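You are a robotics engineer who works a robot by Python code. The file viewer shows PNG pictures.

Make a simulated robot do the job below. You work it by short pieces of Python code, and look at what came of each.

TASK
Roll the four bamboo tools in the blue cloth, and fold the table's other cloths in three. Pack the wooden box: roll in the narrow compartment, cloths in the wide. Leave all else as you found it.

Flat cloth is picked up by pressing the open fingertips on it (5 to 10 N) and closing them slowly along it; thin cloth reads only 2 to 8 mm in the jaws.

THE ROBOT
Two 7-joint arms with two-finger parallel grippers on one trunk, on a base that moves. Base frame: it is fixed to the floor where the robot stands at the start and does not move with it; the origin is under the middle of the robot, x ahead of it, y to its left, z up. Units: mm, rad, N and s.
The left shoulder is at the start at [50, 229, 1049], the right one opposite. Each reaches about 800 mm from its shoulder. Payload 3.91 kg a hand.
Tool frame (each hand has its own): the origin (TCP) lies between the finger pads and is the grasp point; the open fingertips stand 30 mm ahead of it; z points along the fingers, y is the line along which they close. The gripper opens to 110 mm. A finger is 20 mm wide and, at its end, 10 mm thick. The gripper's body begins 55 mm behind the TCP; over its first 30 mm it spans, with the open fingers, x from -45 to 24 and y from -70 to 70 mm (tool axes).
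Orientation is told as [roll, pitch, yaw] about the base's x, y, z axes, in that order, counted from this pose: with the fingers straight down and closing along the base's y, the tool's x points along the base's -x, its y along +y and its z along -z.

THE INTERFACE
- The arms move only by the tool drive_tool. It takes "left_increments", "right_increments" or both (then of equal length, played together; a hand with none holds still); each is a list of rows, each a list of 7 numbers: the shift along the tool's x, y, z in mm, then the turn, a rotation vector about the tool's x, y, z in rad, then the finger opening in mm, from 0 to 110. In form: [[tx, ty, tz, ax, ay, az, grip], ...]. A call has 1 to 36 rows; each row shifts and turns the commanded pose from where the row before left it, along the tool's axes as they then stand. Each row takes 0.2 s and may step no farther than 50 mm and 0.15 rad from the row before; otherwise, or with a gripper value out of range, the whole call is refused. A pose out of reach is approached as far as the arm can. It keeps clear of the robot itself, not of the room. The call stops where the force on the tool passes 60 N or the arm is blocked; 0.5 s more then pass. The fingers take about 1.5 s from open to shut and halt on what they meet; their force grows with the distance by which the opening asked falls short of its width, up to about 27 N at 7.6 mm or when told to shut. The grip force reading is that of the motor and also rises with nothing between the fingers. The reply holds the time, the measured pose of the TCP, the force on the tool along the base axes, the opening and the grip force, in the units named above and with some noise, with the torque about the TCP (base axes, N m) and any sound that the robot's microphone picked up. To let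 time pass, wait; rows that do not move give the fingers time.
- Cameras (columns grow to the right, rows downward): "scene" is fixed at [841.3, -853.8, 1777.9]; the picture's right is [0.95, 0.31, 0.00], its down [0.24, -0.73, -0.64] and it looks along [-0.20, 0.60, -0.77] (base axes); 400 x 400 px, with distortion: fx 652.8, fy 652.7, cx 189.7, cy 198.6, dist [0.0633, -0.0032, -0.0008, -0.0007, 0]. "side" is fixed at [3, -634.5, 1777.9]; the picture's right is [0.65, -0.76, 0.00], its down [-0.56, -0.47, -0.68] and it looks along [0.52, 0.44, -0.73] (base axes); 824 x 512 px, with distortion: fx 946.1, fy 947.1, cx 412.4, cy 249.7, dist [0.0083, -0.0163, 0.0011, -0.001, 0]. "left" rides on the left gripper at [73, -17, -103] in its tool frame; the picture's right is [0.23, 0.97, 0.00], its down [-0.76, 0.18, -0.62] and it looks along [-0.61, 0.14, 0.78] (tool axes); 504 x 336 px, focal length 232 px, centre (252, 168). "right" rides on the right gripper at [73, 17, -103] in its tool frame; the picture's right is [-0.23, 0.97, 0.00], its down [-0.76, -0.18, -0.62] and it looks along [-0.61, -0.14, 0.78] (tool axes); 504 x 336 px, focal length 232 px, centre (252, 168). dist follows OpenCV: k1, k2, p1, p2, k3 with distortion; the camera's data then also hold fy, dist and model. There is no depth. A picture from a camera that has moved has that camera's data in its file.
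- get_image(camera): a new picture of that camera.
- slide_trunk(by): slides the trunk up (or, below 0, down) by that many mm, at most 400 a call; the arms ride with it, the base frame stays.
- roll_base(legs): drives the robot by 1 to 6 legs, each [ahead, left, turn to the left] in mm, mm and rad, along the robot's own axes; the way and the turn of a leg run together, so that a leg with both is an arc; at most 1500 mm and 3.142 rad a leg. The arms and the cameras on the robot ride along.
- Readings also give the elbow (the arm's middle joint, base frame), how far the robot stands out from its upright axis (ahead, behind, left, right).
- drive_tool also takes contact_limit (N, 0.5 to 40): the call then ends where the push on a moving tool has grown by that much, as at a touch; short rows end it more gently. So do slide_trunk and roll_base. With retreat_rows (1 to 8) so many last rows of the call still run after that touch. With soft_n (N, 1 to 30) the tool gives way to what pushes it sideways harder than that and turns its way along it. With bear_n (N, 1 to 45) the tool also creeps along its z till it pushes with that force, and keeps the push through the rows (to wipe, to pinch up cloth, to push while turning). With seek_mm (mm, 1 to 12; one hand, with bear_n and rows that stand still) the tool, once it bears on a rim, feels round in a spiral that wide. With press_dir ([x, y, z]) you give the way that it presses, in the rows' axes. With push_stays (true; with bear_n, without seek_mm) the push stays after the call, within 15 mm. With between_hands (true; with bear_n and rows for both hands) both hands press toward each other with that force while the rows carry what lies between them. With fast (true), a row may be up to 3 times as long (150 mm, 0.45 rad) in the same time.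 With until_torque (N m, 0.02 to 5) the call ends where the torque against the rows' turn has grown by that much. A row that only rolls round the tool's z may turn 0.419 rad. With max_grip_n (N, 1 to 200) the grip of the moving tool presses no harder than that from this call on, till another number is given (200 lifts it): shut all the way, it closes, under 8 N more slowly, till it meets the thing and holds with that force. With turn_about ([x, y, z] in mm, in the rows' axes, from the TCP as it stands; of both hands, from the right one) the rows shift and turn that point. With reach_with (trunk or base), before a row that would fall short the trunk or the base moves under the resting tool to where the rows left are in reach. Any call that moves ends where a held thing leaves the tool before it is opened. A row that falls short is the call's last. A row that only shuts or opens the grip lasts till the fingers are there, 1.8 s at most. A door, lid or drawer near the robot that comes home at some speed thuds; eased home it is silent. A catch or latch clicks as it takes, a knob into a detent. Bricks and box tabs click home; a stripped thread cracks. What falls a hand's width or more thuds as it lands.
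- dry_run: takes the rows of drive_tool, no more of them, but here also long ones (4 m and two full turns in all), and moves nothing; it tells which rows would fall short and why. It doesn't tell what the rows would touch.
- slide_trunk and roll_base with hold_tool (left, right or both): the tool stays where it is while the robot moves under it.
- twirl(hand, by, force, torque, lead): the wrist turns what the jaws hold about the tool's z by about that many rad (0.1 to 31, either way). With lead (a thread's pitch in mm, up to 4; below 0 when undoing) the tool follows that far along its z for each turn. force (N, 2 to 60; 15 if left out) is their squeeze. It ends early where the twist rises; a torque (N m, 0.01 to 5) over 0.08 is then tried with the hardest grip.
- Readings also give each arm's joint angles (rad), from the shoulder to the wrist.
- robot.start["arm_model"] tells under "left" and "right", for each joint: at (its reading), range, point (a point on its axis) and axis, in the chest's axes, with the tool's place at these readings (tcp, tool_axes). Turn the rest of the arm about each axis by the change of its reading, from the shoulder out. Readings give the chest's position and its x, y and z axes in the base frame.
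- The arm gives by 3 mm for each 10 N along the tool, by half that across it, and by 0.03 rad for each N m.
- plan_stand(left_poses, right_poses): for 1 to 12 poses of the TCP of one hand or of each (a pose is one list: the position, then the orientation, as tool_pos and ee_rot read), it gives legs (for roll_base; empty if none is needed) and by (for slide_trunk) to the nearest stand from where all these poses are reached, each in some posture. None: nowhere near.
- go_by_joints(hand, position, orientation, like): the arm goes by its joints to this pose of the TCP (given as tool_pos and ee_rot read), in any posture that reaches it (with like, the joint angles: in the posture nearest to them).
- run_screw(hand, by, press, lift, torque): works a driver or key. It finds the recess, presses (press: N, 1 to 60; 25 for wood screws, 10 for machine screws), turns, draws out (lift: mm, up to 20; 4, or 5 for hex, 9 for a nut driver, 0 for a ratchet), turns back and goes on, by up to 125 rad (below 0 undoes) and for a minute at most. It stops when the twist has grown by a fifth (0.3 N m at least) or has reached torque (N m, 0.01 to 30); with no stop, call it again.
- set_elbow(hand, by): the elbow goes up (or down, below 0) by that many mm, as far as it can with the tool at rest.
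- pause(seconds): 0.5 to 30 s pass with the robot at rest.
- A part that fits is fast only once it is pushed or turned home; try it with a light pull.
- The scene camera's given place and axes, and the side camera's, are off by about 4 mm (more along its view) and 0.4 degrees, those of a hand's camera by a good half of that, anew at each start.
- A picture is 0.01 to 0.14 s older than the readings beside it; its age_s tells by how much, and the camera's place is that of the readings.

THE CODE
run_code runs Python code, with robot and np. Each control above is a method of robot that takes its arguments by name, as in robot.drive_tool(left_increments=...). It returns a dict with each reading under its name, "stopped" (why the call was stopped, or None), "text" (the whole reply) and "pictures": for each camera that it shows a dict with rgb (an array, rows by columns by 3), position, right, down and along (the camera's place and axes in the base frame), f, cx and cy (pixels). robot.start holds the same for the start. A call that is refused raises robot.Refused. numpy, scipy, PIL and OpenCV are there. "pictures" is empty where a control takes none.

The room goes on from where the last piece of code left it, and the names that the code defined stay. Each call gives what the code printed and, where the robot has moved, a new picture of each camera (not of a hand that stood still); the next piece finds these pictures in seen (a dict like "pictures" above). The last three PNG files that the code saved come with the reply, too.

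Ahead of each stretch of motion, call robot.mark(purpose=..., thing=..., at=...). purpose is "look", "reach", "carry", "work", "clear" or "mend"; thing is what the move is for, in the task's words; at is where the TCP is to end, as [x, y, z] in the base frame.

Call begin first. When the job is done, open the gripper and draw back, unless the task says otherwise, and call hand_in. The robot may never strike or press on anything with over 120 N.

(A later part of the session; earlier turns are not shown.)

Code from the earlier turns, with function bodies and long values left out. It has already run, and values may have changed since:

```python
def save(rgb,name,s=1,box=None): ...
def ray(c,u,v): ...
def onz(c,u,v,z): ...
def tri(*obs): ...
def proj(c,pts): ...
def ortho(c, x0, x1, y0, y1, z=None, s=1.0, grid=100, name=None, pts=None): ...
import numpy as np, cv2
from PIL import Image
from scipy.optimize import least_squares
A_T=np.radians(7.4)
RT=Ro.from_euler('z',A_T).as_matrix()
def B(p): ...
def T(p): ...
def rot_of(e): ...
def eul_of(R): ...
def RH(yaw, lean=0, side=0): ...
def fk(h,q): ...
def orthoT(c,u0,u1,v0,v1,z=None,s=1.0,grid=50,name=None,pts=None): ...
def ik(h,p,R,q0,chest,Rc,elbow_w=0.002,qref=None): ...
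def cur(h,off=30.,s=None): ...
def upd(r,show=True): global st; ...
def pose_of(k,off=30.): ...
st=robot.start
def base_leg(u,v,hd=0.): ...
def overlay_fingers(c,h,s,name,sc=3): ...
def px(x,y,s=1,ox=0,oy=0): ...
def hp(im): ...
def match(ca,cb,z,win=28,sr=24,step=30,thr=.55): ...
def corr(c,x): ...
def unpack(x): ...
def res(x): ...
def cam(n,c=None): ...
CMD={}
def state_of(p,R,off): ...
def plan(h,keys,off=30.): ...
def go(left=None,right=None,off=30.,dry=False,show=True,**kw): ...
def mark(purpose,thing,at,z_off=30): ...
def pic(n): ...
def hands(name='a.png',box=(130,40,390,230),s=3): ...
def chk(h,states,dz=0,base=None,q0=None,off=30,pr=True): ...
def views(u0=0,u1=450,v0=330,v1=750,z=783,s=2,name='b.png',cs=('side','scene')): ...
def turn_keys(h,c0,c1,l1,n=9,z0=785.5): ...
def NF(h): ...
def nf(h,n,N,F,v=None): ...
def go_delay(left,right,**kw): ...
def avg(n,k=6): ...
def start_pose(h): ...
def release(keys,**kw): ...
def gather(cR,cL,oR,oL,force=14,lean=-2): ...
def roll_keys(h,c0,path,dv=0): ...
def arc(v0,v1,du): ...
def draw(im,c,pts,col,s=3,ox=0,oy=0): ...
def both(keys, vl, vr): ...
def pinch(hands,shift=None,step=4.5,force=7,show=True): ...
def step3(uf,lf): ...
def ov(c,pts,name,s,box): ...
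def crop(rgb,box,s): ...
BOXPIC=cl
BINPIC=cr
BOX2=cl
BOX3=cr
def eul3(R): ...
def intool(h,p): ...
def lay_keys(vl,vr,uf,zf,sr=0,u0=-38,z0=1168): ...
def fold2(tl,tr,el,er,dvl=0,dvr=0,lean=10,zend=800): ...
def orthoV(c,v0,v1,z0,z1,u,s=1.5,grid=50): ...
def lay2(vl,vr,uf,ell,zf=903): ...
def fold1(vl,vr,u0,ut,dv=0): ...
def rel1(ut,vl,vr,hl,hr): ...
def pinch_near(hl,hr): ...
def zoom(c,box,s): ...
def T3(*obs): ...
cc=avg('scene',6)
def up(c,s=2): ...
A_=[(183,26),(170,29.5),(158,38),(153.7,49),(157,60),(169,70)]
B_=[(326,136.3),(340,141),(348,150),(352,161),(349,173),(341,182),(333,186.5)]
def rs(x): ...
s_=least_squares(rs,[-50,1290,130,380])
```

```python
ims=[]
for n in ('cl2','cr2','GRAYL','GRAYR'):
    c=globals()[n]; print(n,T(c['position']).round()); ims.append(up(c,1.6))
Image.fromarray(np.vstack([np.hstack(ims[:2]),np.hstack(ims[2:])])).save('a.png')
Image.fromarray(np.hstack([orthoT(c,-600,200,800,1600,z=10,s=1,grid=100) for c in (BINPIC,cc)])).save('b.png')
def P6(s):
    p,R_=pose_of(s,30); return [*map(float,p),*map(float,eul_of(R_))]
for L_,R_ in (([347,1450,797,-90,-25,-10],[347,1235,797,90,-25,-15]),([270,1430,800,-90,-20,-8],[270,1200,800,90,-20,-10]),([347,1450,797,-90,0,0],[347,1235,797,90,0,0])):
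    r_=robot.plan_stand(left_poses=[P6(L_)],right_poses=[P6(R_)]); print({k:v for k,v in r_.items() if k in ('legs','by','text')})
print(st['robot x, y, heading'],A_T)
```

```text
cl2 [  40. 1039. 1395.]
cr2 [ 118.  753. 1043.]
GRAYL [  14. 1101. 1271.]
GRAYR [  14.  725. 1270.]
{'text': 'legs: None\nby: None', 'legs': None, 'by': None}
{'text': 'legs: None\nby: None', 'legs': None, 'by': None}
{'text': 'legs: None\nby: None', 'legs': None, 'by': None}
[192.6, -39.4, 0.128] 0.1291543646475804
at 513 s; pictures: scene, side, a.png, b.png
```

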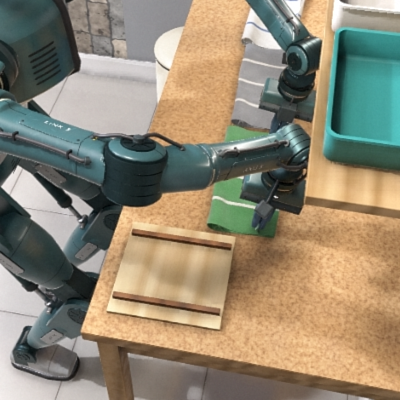

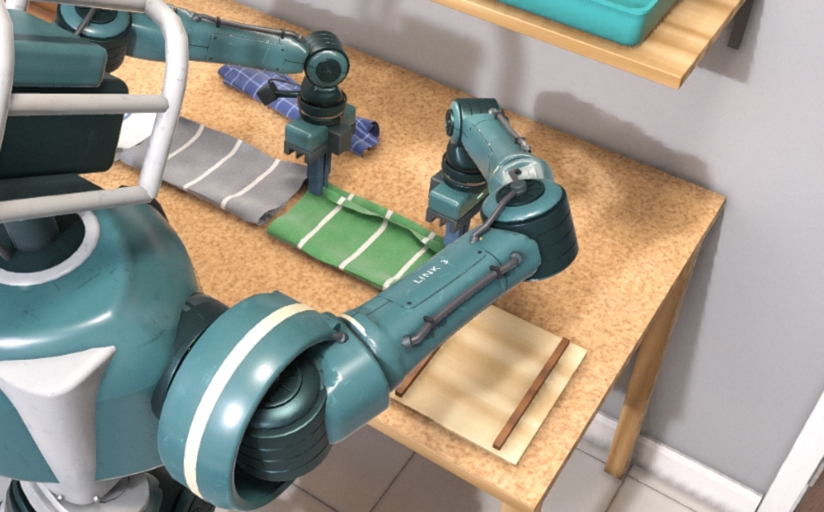

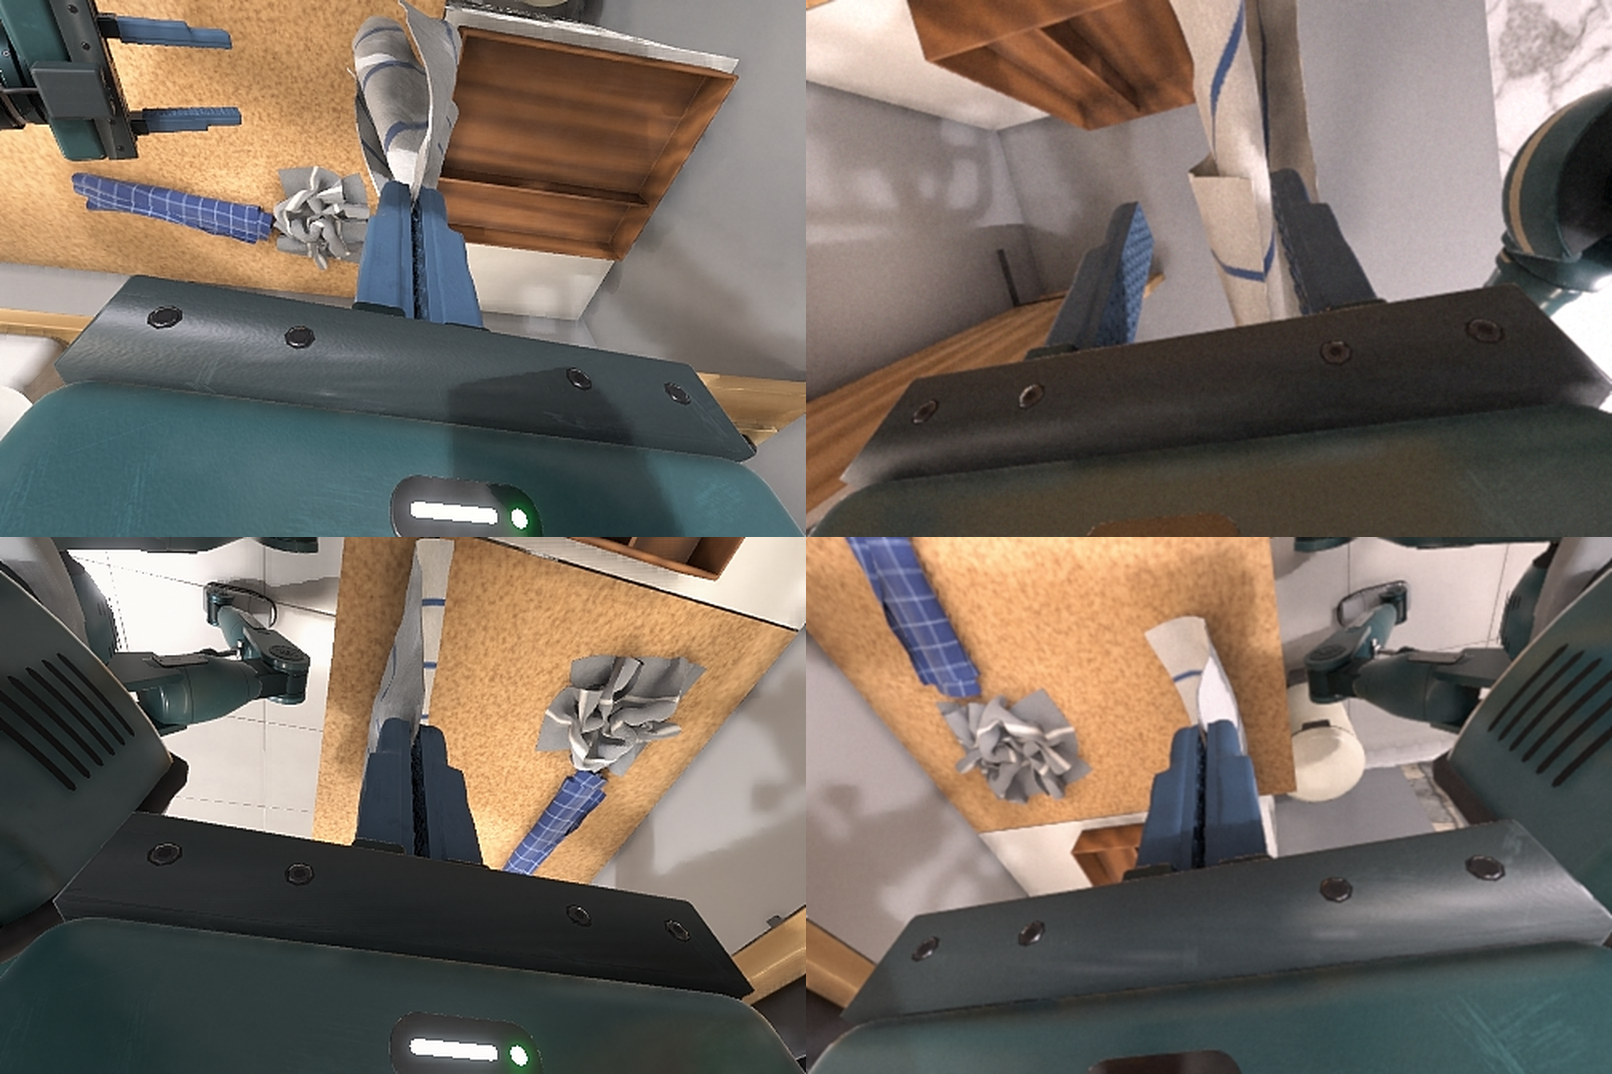

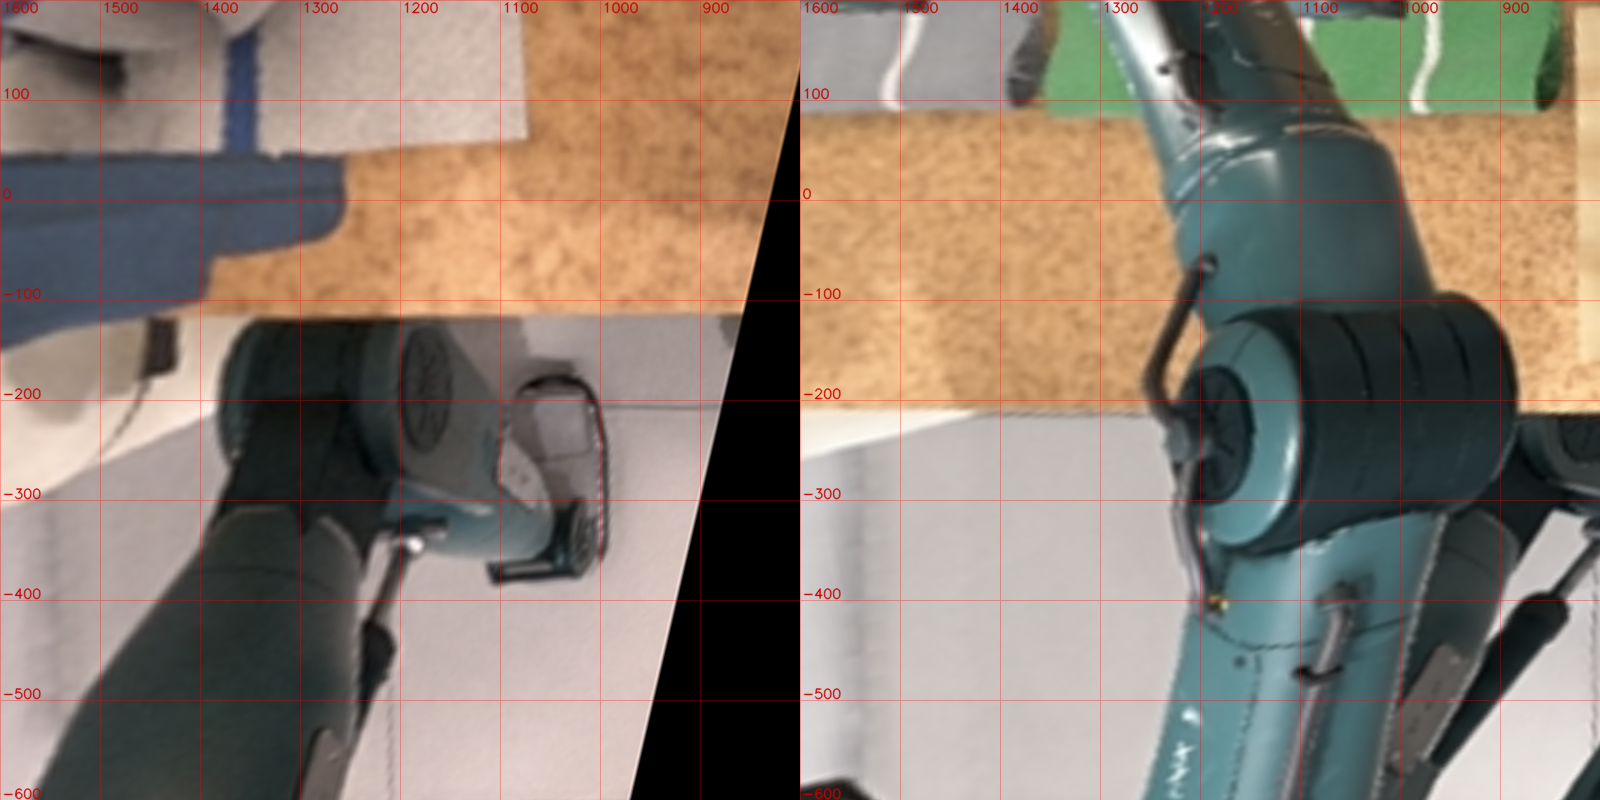

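```python
def after_legs(legs):
    x=np.array(st['robot x, y, heading'],float)
    for a,l,t in legs:
        k=np.sinc(t/2/np.pi);th=x[2]+t/2
        x=x+[k*(np.cos(th)*a-np.sin(th)*l),k*(np.sin(th)*a+np.cos(th)*l),t]
    return T([x[0],x[1],0])[:2].round().tolist(),round(np.degrees(x[2]-A_T),1)
def ps_(L=None,R=None):
    kw={}
    if L: kw['left_poses']=[P6(s) for s in L]
    if R: kw['right_poses']=[P6(s) for s in R]
    r_=robot.plan_stand(**kw)
    print(L,R,'->',r_['legs'],r_['by'],after_legs(r_['legs']) if r_['legs'] is not None else None)
ps_(L=[[347,1260,797,-90,0,0]])
ps_(L=[[270,1430,797,-90,0,0]])
ps_(R=[[270,1200,797,90,-20,-15]])
ps_(R=[[270,1100,797,90,-20,-15]])
ps_(R=[[347,1235,797,90,-25,-15]])
ps_(L=[[440,815,790,-90,0,0]],R=[[410,600,790,90,0,0]])
ps_(L=[[520,815,790,-90,0,0]],R=[[520,600,790,90,0,0]])
```

```text
[[347, 1260, 797, -90, 0, 0]] None -> [[75.0, 375.0, 0.0], [0.0, 0.0, -0.262]] -100.0 ([-180.0, 773.0], np.float64(-15.1))
[[270, 1430, 797, -90, 0, 0]] None -> [[75.0, 375.0, 0.0], [0.0, 0.0, -0.262]] -100.0 ([-180.0, 773.0], np.float64(-15.1))
None [[270, 1200, 797, 90, -20, -15]] -> [[0.0, 450.0, 0.0], [0.0, 0.0, 1.047]] 0.0 ([-255.0, 848.0], np.float64(59.9))
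None [[270, 1100, 797, 90, -20, -15]] -> [[0.0, 450.0, 0.0], [0.0, 0.0, 0.524]] 0.0 ([-255.0, 848.0], np.float64(30.0))
None [[347, 1235, 797, 90, -25, -15]] -> [[75.0, 300.0, 0.0], [0.0, 0.0, 1.571]] 0.0 ([-180.0, 698.0], np.float64(89.9))
[[440, 815, 790, -90, 0, 0]] [[410, 600, 790, 90, 0, 0]] -> [[75.0, 225.0, 0.0]] -100.0 ([-180.0, 623.0], np.float64(-0.1))
[[520, 815, 790, -90, 0, 0]] [[520, 600, 790, 90, 0, 0]] -> None None None
at 513 s; pictures: scene, side
```

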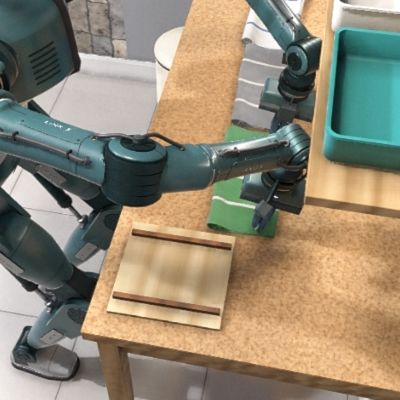

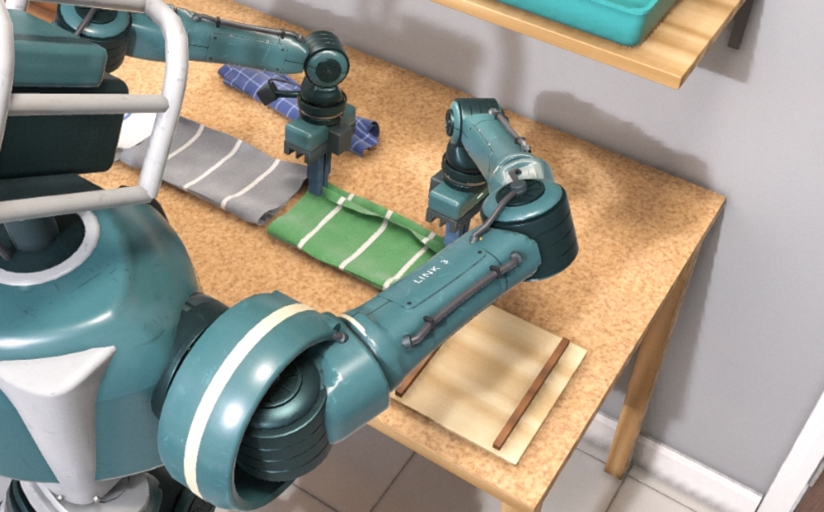

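```python
def wrist_d(h,s,base,cz):
    th=np.radians(base[2]);sg=1 if h=='left' else -1
    sh=np.array([base[0]+50*np.cos(th)-sg*229*np.sin(th),base[1]+50*np.sin(th)+sg*229*np.cos(th),cz])
    zt=(RT.T@RH(*s[3:6]))[:,2]
    return np.linalg.norm(np.array(s[:3])-220*zt-sh)
for name,Ls,Rs in (('roll',[347,1445,795,-90,-28,-12],[347,1230,800,90,-25,-20]),('strip',[262,1425,800,-90,-25,-10],[262,1200,800,90,-25,-15])):
  for b in ((-300,970),(-259,900),(-220,855),(-190,815)):
    for cz in (1103,1030):
        best=min((max(wrist_d('left',Ls,(*b,t),cz),wrist_d('right',Rs,(*b,t),cz)),t) for t in range(0,50,1))
        print(name,b,cz,round(best[0]),best[1])
print(wrist_d('right',[385,97,783,90,0,0],(-240,165,0),1103))
```

```text
roll (-300, 970) 1103 606 16
roll (-300, 970) 1030 597 16
roll (-259, 900) 1103 611 20
roll (-259, 900) 1030 601 20
roll (-220, 855) 1103 611 23
roll (-220, 855) 1030 601 23
roll (-190, 815) 1103 618 26
roll (-190, 815) 1030 609 26
strip (-300, 970) 1103 533 17
strip (-300, 970) 1030 524 17
strip (-259, 900) 1103 544 21
strip (-259, 900) 1030 534 21
strip (-220, 855) 1103 548 25
strip (-220, 855) 1030 538 25
strip (-190, 815) 1103 560 28
strip (-190, 815) 1030 550 28
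605.4304253999794
at 513 s; pictures: none, as the robot has not moved
```

```python
S0=robot.start['pictures']
Image.fromarray(np.hstack([orthoT(S0[n],0,620,200,900,z=783,s=1.3,grid=50) for n in ('side','scene')])).save('a.png')
cs=avg('side',6)
Image.fromarray(orthoT(cs,330,540,460,900,z=800,s=3,grid=20)).save('b.png')
```

```text
at 513 s; pictures: a.png, b.png
```

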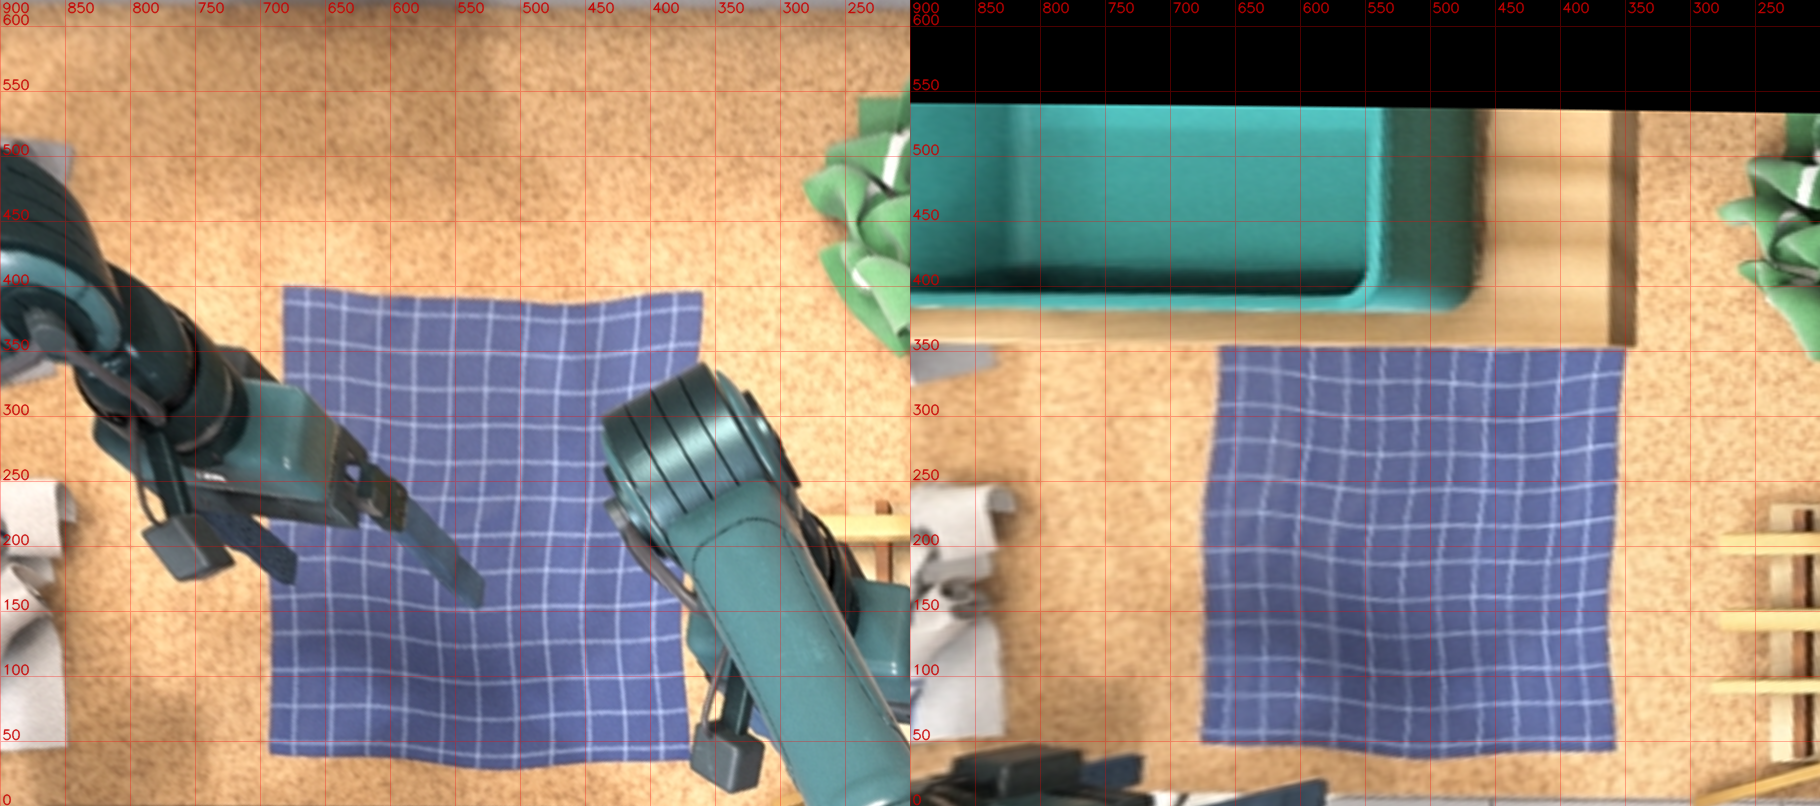

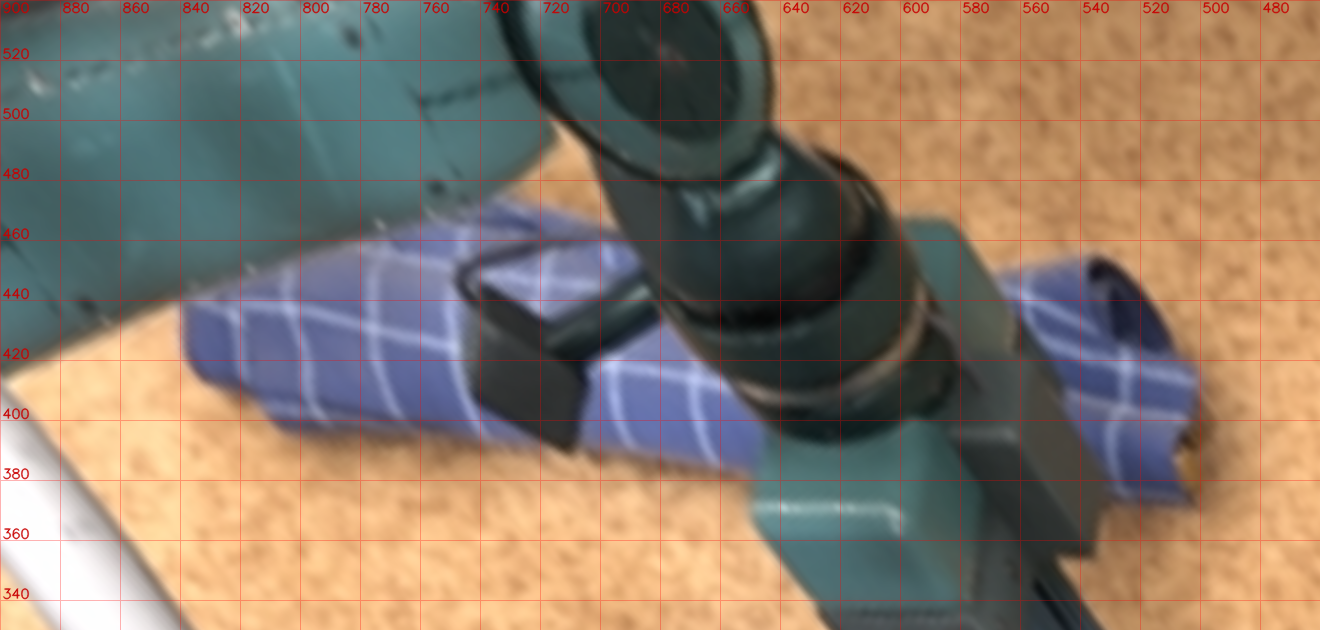

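```python
mark('clear','green cloth',[335,285,865])
K={'left':[(3,[280,514,798,-90,8,0],24),(3,[316,514,798.5,-90,2,0],24),(3,[334,514,832,-90,0,0],50),(2,[340,512,865,-90,-3,0],85)],
   'right':[(3,[279,276,798,90,8,0],24),(3,[315,276,798.5,90,2,0],24),(3,[330,278,832,90,0,-4],50),(2,[335,284,865,90,-3,-10],85)]}
release(K)
mark('reach','roll',[380,586,865])
upd(robot.roll_base(legs=[base_leg(-210,700,0)]));CMD.clear()
cr=avg('right',4);cl=avg('left',4)
Image.fromarray(np.hstack([orthoT(cl,330,540,680,900,z=800,s=3.5,grid=20),orthoT(cr,330,540,470,690,z=800,s=3.5,grid=20)])).save('b.png')
```

```text
l tip [340.8 512.2 865.7 -90.1  -2.8  -0.2  84.8] F [-0.5 -0.3 -0.6] g 0.1 q [ 1.74  0.26 -1.99  1.04  1.87 -1.31 -0.86] el [  95.  687. 1148.]
r tip [335.  284.  865.   90.   -2.9 -10.1  84.8] F [-0.5 -0.3 -1. ] g 0.1 q [ 1.71  0.38 -1.93  1.13  1.93 -1.21 -0.91] el [  86.   70. 1139.]
t 515.4 base [-255.  398.] -0.1 chest z 1104.1
  >> stops so far: 2
l tip [387.3 807.8 864.8 -90.3  -2.8  -0.1  84.8] F [-0.2 -0.1 -0.5] g 0.2 q [ 1.74  0.26 -1.99  1.04  1.87 -1.3  -0.86] el [ 141.  984. 1147.]
r tip [381.2 579.7 864.6  89.8  -3.  -10.   84.8] F [-0.2  0.2 -0.7] g 0.1 q [ 1.71  0.38 -1.93  1.13  1.93 -1.21 -0.91] el [ 131.  367. 1139.]
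t 518.4 base [-216.  695.] -0.1 chest z 1104.1
  >> stops so far: 2
at 518 s; pictures: scene, right, left, side, b.png
```

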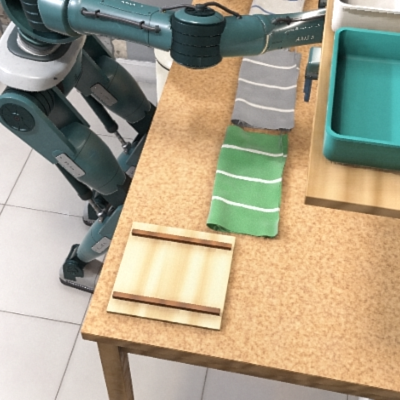

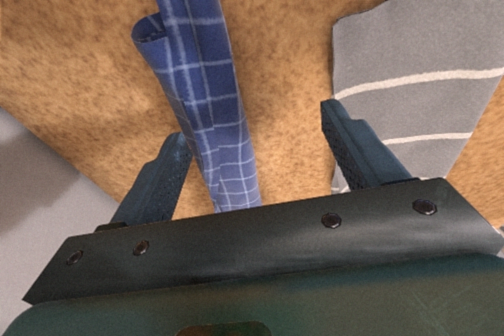

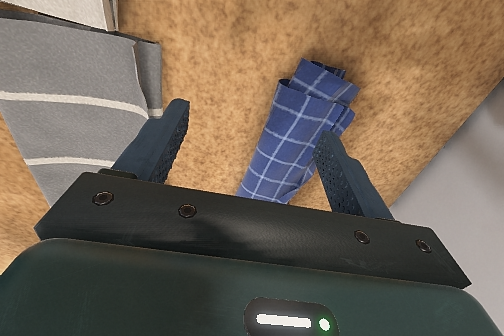

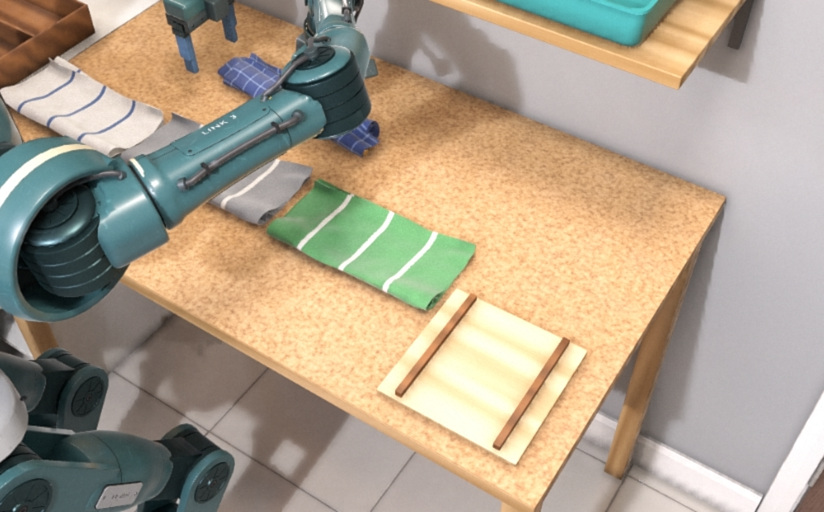

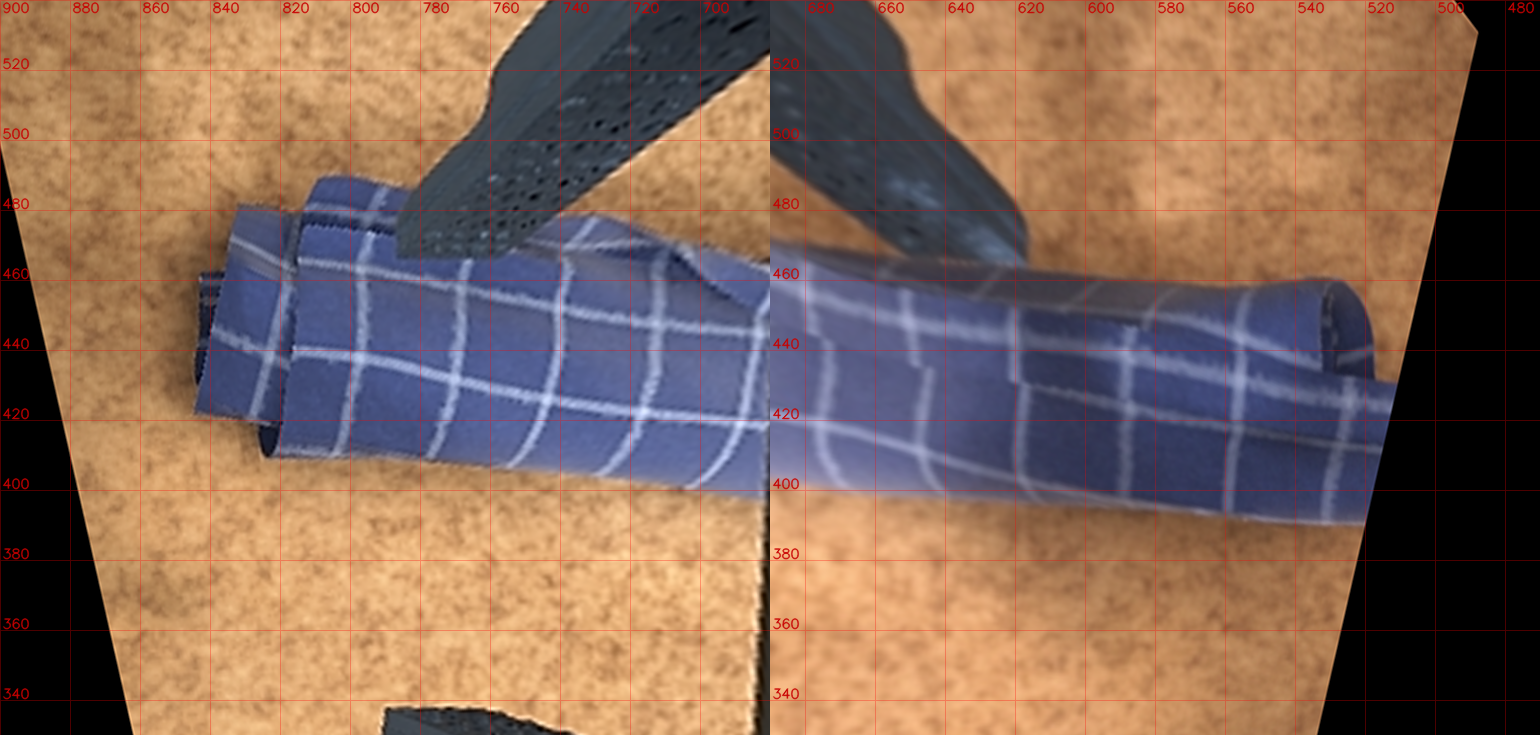

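```python
Image.fromarray(np.hstack([zoom(cl,(225,40,375,215),5),zoom(cr,(115,0,275,175),5)])).save('a.png')
ps_(L=[[347,1445,797,-90,-28,-12]],R=[[350,1228,800,90,-24,-18]])
ps_(L=[[347,1445,797,-90,-35,-12]],R=[[350,1228,800,90,-30,-25]])
ps_(L=[[262,1425,800,-90,-25,-10]],R=[[262,1200,800,90,-25,-15]])
ps_(L=[[262,1425,800,-90,-10,0]],R=[[262,1200,800,90,-10,0]])
ps_(L=[[262,1425,800,-90,0,0]],R=[[262,1200,800,90,0,0]])
ps_(R=[[350,1228,800,90,0,0]])
```

```text
[[347, 1445, 797, -90, -28, -12]] [[350, 1228, 800, 90, -24, -18]] -> None None None
[[347, 1445, 797, -90, -35, -12]] [[350, 1228, 800, 90, -30, -25]] -> None None None
[[262, 1425, 800, -90, -25, -10]] [[262, 1200, 800, 90, -25, -15]] -> None None None
[[262, 1425, 800, -90, -10, 0]] [[262, 1200, 800, 90, -10, 0]] -> None None None
[[262, 1425, 800, -90, 0, 0]] [[262, 1200, 800, 90, 0, 0]] -> None None None
None [[350, 1228, 800, 90, 0, 0]] -> [[75.0, 75.0, 0.0], [0.0, 0.0, 1.571]] -200.0 ([-141.0, 770.0], np.float64(89.9))
at 518 s; pictures: scene, side, a.png
```

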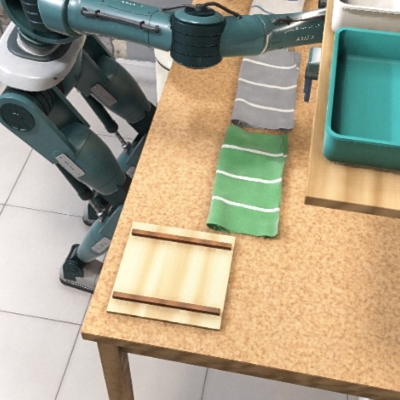

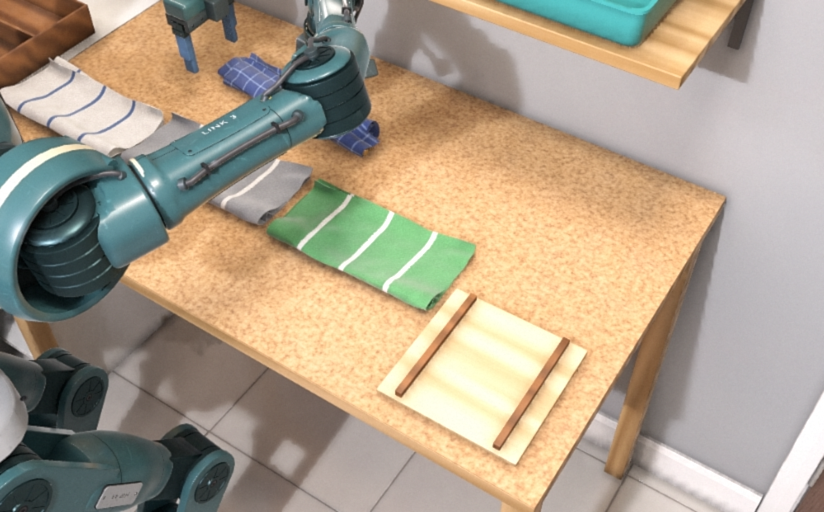

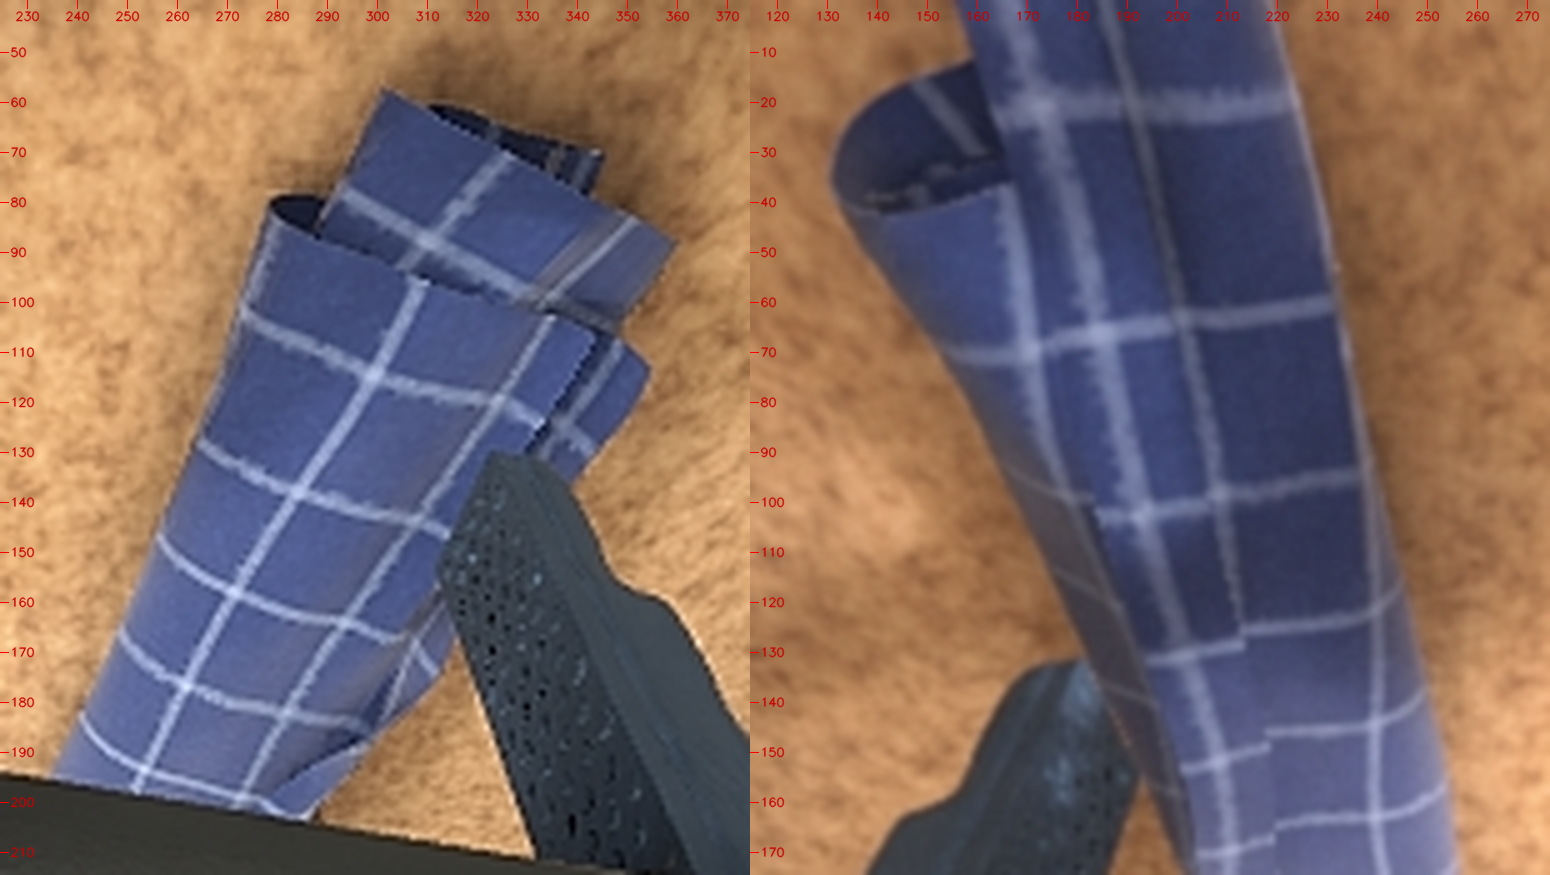

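```python
def pin(u,v,deg,d=575):
    th=np.radians(deg);out={}
    for h,sg in (('left',1),('right',-1)):
        sh=np.array([u+50*np.cos(th)-sg*229*np.sin(th),v+50*np.sin(th)+sg*229*np.cos(th)])
        ps=[]
        for a in (0,sg*45,sg*85):
            an=th+np.radians(a);p=sh+d*np.array([np.cos(an),np.sin(an)])
            ps.append(P6([p[0],p[1],1104-220,np.degrees(an)-sg*90,0,0]))
        out[h+'_poses']=ps
    r_=robot.plan_stand(**out)
    return (after_legs(r_['legs']) if r_['legs'] is not None else None),r_['by']
import time
t0=time.time()
for s in [(-216,770,0),(-216,770,30),(-216,845,0),(-216,845,15),(-216,845,30),(-291,920,0),(-291,920,15),(-216,920,15),(-291,995,15),(-366,995,15),(-141,770,30)]:
    print(s,pin(*s))
print(time.time()-t0)
```

```text
(-216, 770, 0) (([-141.0, 770.0], np.float64(-0.1)), 0.0)
(-216, 770, 30) (([-216.0, 770.0], np.float64(29.9)), 0.0)
(-216, 845, 0) (None, None)
(-216, 845, 15) (None, None)
(-216, 845, 30) (None, None)
(-291, 920, 0) (None, None)
(-291, 920, 15) (None, None)
(-216, 920, 15) (None, None)
(-291, 995, 15) (None, None)
(-366, 995, 15) (None, None)
(-141, 770, 30) (None, None)
1.0994775295257568
at 518 s; pictures: scene, side
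```

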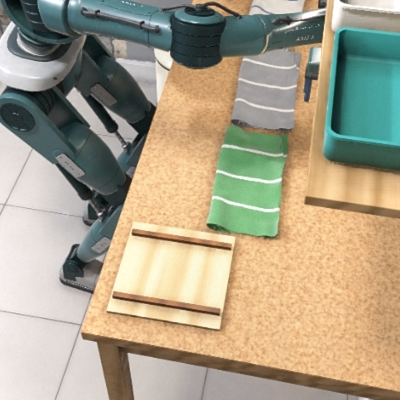

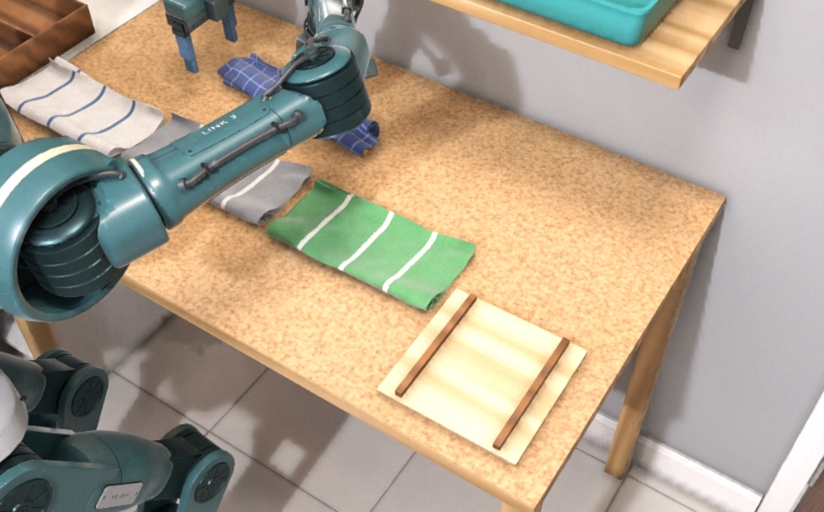

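```python
def pin(u,v,deg,d=540,angs=((0,40),(0,-45,-85))):
    th=np.radians(deg);out={}
    for (h,sg),A in zip((('left',1),('right',-1)),angs):
        sh=np.array([u+50*np.cos(th)-sg*229*np.sin(th),v+50*np.sin(th)+sg*229*np.cos(th)])
        ps=[]
        for a in A:
            an=th+np.radians(a);p=sh+d*np.array([np.cos(an),np.sin(an)])
            ps.append(P6([p[0],p[1],1104-220,np.degrees(an)-sg*90,0,0]))
        out[h+'_poses']=ps
    r_=robot.plan_stand(**out)
    return (after_legs(r_['legs']) if r_['legs'] is not None else None),r_['by']
for s in [(-291,545,0),(-291,470,15),(-216,770,0),(-216,770,30),(-216,845,0),(-216,845,15),(-216,845,30),(-291,845,15),(-291,845,30),(-291,920,0),(-291,920,15),(-291,920,30),(-216,920,15),(-291,995,15),(-366,920,15),(-366,995,15),(-141,770,30),(-141,770,15)]:
    print(s,pin(*s,d=545,angs=((0,30,60),(0,-45,-85))))
```

```text
(-291, 545, 0) (([-141.0, 545.0], np.float64(-0.1)), 0.0)
(-291, 470, 15) (([-141.0, 470.0], np.float64(-0.1)), 0.0)
(-216, 770, 0) (([-141.0, 770.0], np.float64(-0.1)), 0.0)
(-216, 770, 30) (([-216.0, 770.0], np.float64(29.9)), 0.0)
(-216, 845, 0) (None, None)
(-216, 845, 15) (None, None)
(-216, 845, 30) (None, None)
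(-291, 845, 15) (([-290.0, 845.0], np.float64(14.9)), 0.0)
(-291, 845, 30) (([-290.0, 845.0], np.float64(29.9)), 0.0)
(-291, 920, 0) (None, None)
(-291, 920, 15) (None, None)
(-291, 920, 30) (None, None)
(-216, 920, 15) (None, None)
(-291, 995, 15) (None, None)
(-366, 920, 15) (([-365.0, 920.0], np.float64(14.9)), 0.0)
(-366, 995, 15) (None, None)
(-141, 770, 30) (None, None)
(-141, 770, 15) (None, None)
at 518 s; pictures: scene, side
```

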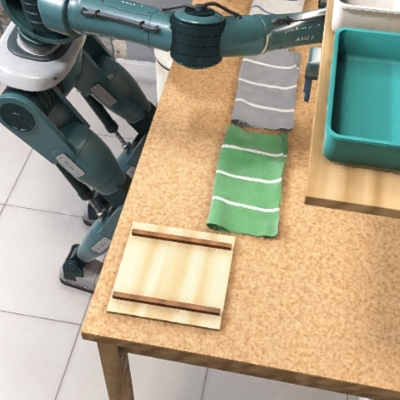

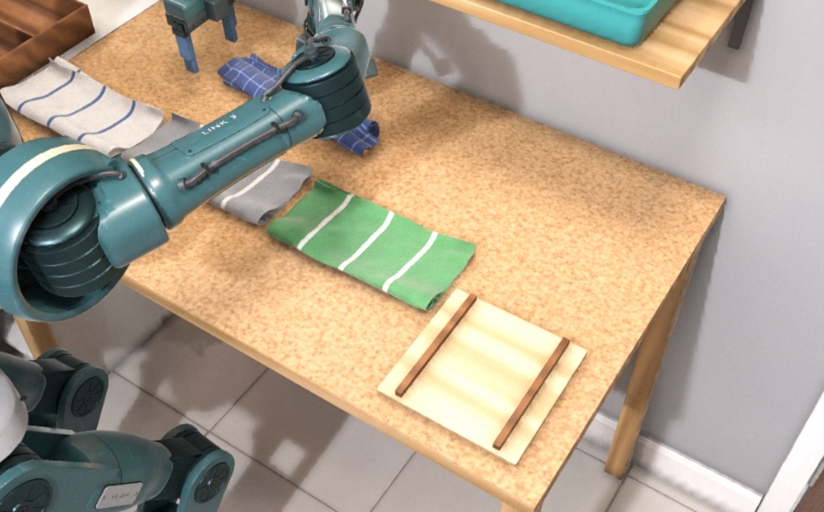

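```python
for b in ((-245,885),(-225,865)):
  for cz in (1030,):
    for t in (21,24,27,30):
        print(b,cz,t,'L',[round(wrist_d('left',[345,1440,808,-90,l,s],(*b,t),cz)) for l,s in ((-30,-10),(-35,-12),(-40,-15),(-45,-15))],
          'R',[round(wrist_d('right',[349,1215,800,90,l,s],(*b,t),cz)) for l,s in ((-10,-15),(-10,-20),(-15,-20),(-15,-25),(-20,-20),(-20,-25))])
print(wrist_d('left',[447,803,783,-90,-5,0],(-216,695,0),1030),wrist_d('right',[422,582,786,90,-5,-20],(-216,695,0),1030))
print(wrist_d('left',[447,803,783,-90,-5,5],(-200,695,0),1030))
```

```text
(-245, 885) 1030 21 L [591, 575, 560, 549] R [635, 623, 611, 600, 600, 589]
(-245, 885) 1030 24 L [603, 587, 571, 561] R [624, 611, 599, 588, 588, 577]
(-245, 885) 1030 27 L [615, 599, 583, 573] R [611, 599, 587, 576, 576, 565]
(-245, 885) 1030 30 L [627, 611, 595, 585] R [599, 587, 575, 564, 564, 553]
(-225, 865) 1030 21 L [584, 568, 553, 542] R [637, 624, 613, 601, 603, 591]
(-225, 865) 1030 24 L [596, 580, 564, 554] R [626, 612, 601, 589, 591, 579]
(-225, 865) 1030 27 L [607, 591, 576, 565] R [614, 600, 589, 577, 579, 567]
(-225, 865) 1030 30 L [619, 603, 587, 577] R [602, 588, 577, 565, 567, 555]
606.667053067406 572.7029988196487
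587.5009985546039
at 518 s; pictures: none, as the robot has not moved
```

```python
mark('reach','roll',[426,584,789])
upd(robot.roll_base(legs=[base_leg(-180,695,0)]),False);CMD.clear()
go(left=[(4,[448,800,876,-96,-1,0],98)],right=[(4,[425,578,880,84,-3,-22],90)])
upd(robot.slide_trunk(by=-70));CMD.clear()
hands('a.png',box=(80,20,420,230),s=2)
```

```text
l tip [446.4 801.  875.  -96.1  -0.6  -0.1  97.9] F [-0.6 -0.2 -0.7] g 0.1 q [ 1.69  0.13 -1.94  0.75  1.9  -1.41 -1.1 ] el [ 183.  945. 1134.]
r tip [424.5 578.7 881.1  84.2  -2.8 -21.8  90.9] F [-0.3 -0.3 -1. ] g 0.1 q [ 1.66  0.47 -1.82  1.1   2.04 -1.18 -0.95] el [ 159.  342. 1125.]
t 520.9 base [-176.  690.] -0.0 chest z 1104.0
  >> the left forearm leant on something, up to 12 N
  >> stops so far: 2
l tip [447.5 800.  807.2 -96.   -0.9  -0.2  97.9] F [-0.6 -0.2 -0.5] g 0.0 q [ 1.69  0.13 -1.94  0.75  1.91 -1.41 -1.1 ] el [ 183.  945. 1065.]
r tip [424.8 577.8 811.5  84.2  -2.8 -22.   90.9] F [-0.8 -0.4 -1. ] g 0.0 q [ 1.66  0.47 -1.83  1.1   2.05 -1.18 -0.96] el [ 159.  342. 1057.]
t 522.5 base [-176.  690.] -0.0 chest z 1035.2
  >> the left forearm leant on something, up to 12 N
  >> stops so far: 2
at 522 s; pictures: scene, right, left, side, a.png
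```

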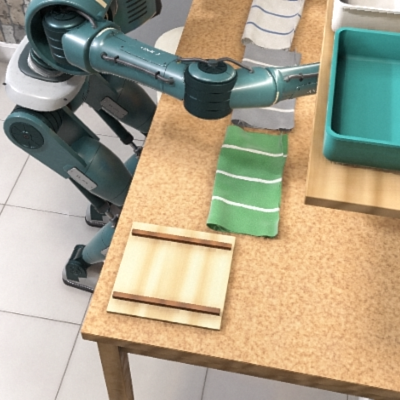

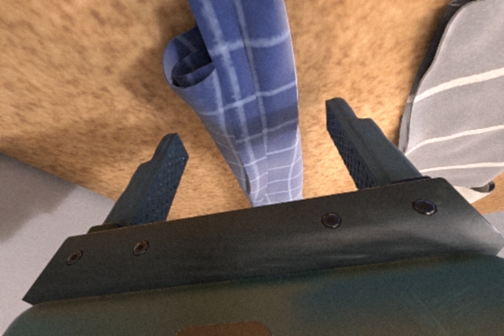

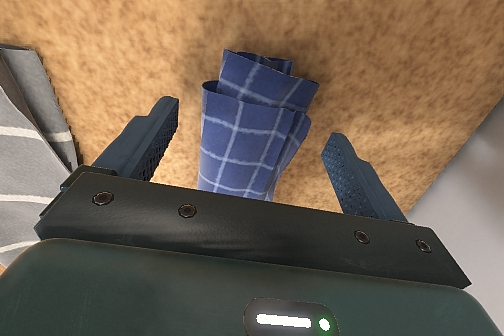

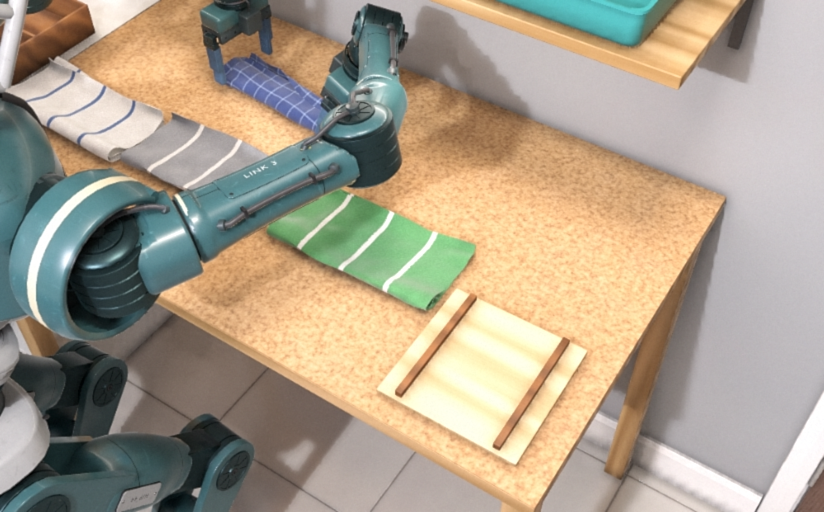

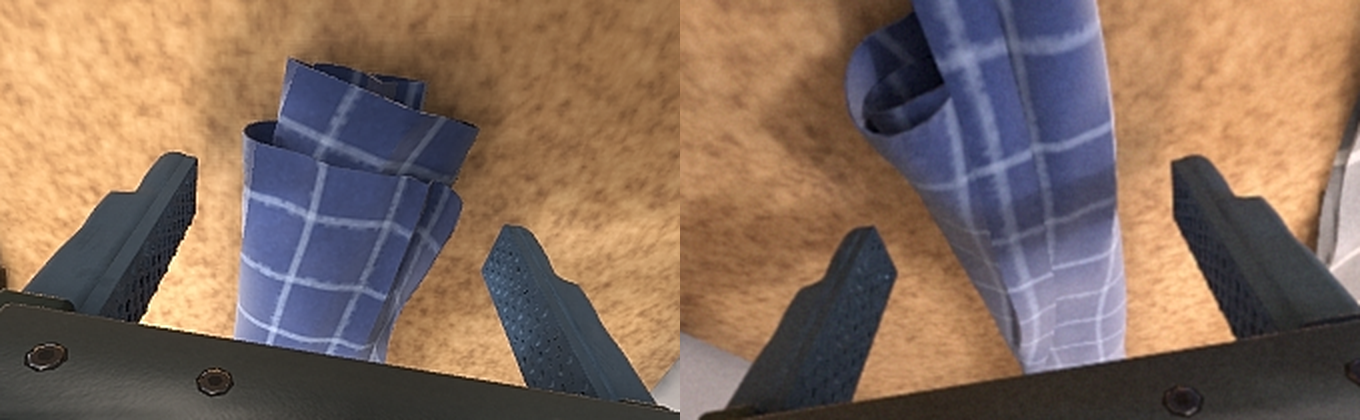

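```python
cr2_=avg('right',4);cl2_=avg('left',4)
Image.fromarray(np.hstack([orthoT(cl2_,370,520,720,870,z=792,s=4,grid=20),orthoT(cr2_,370,520,500,690,z=792,s=4,grid=20)])).save('b.png')
# triangulate a few plaid crossings between the high and the low right-hand view
print(T3((cr,184.5,65.5),(cr2_,246,44)),T3((cr,201,63.5),(cr2_,246,44)))
Image.fromarray(np.hstack([zoom(cr,(115,0,275,215),4),zoom(cr2_,(155,0,315,215),4)])).save('a.png')
```

```text
(array([420.8, 543.6, 797.1]), array([14.8, 14.8])) (array([426.7, 569.8, 746.1]), array([10.7, 10.7]))
at 522 s; pictures: b.png, a.png
```

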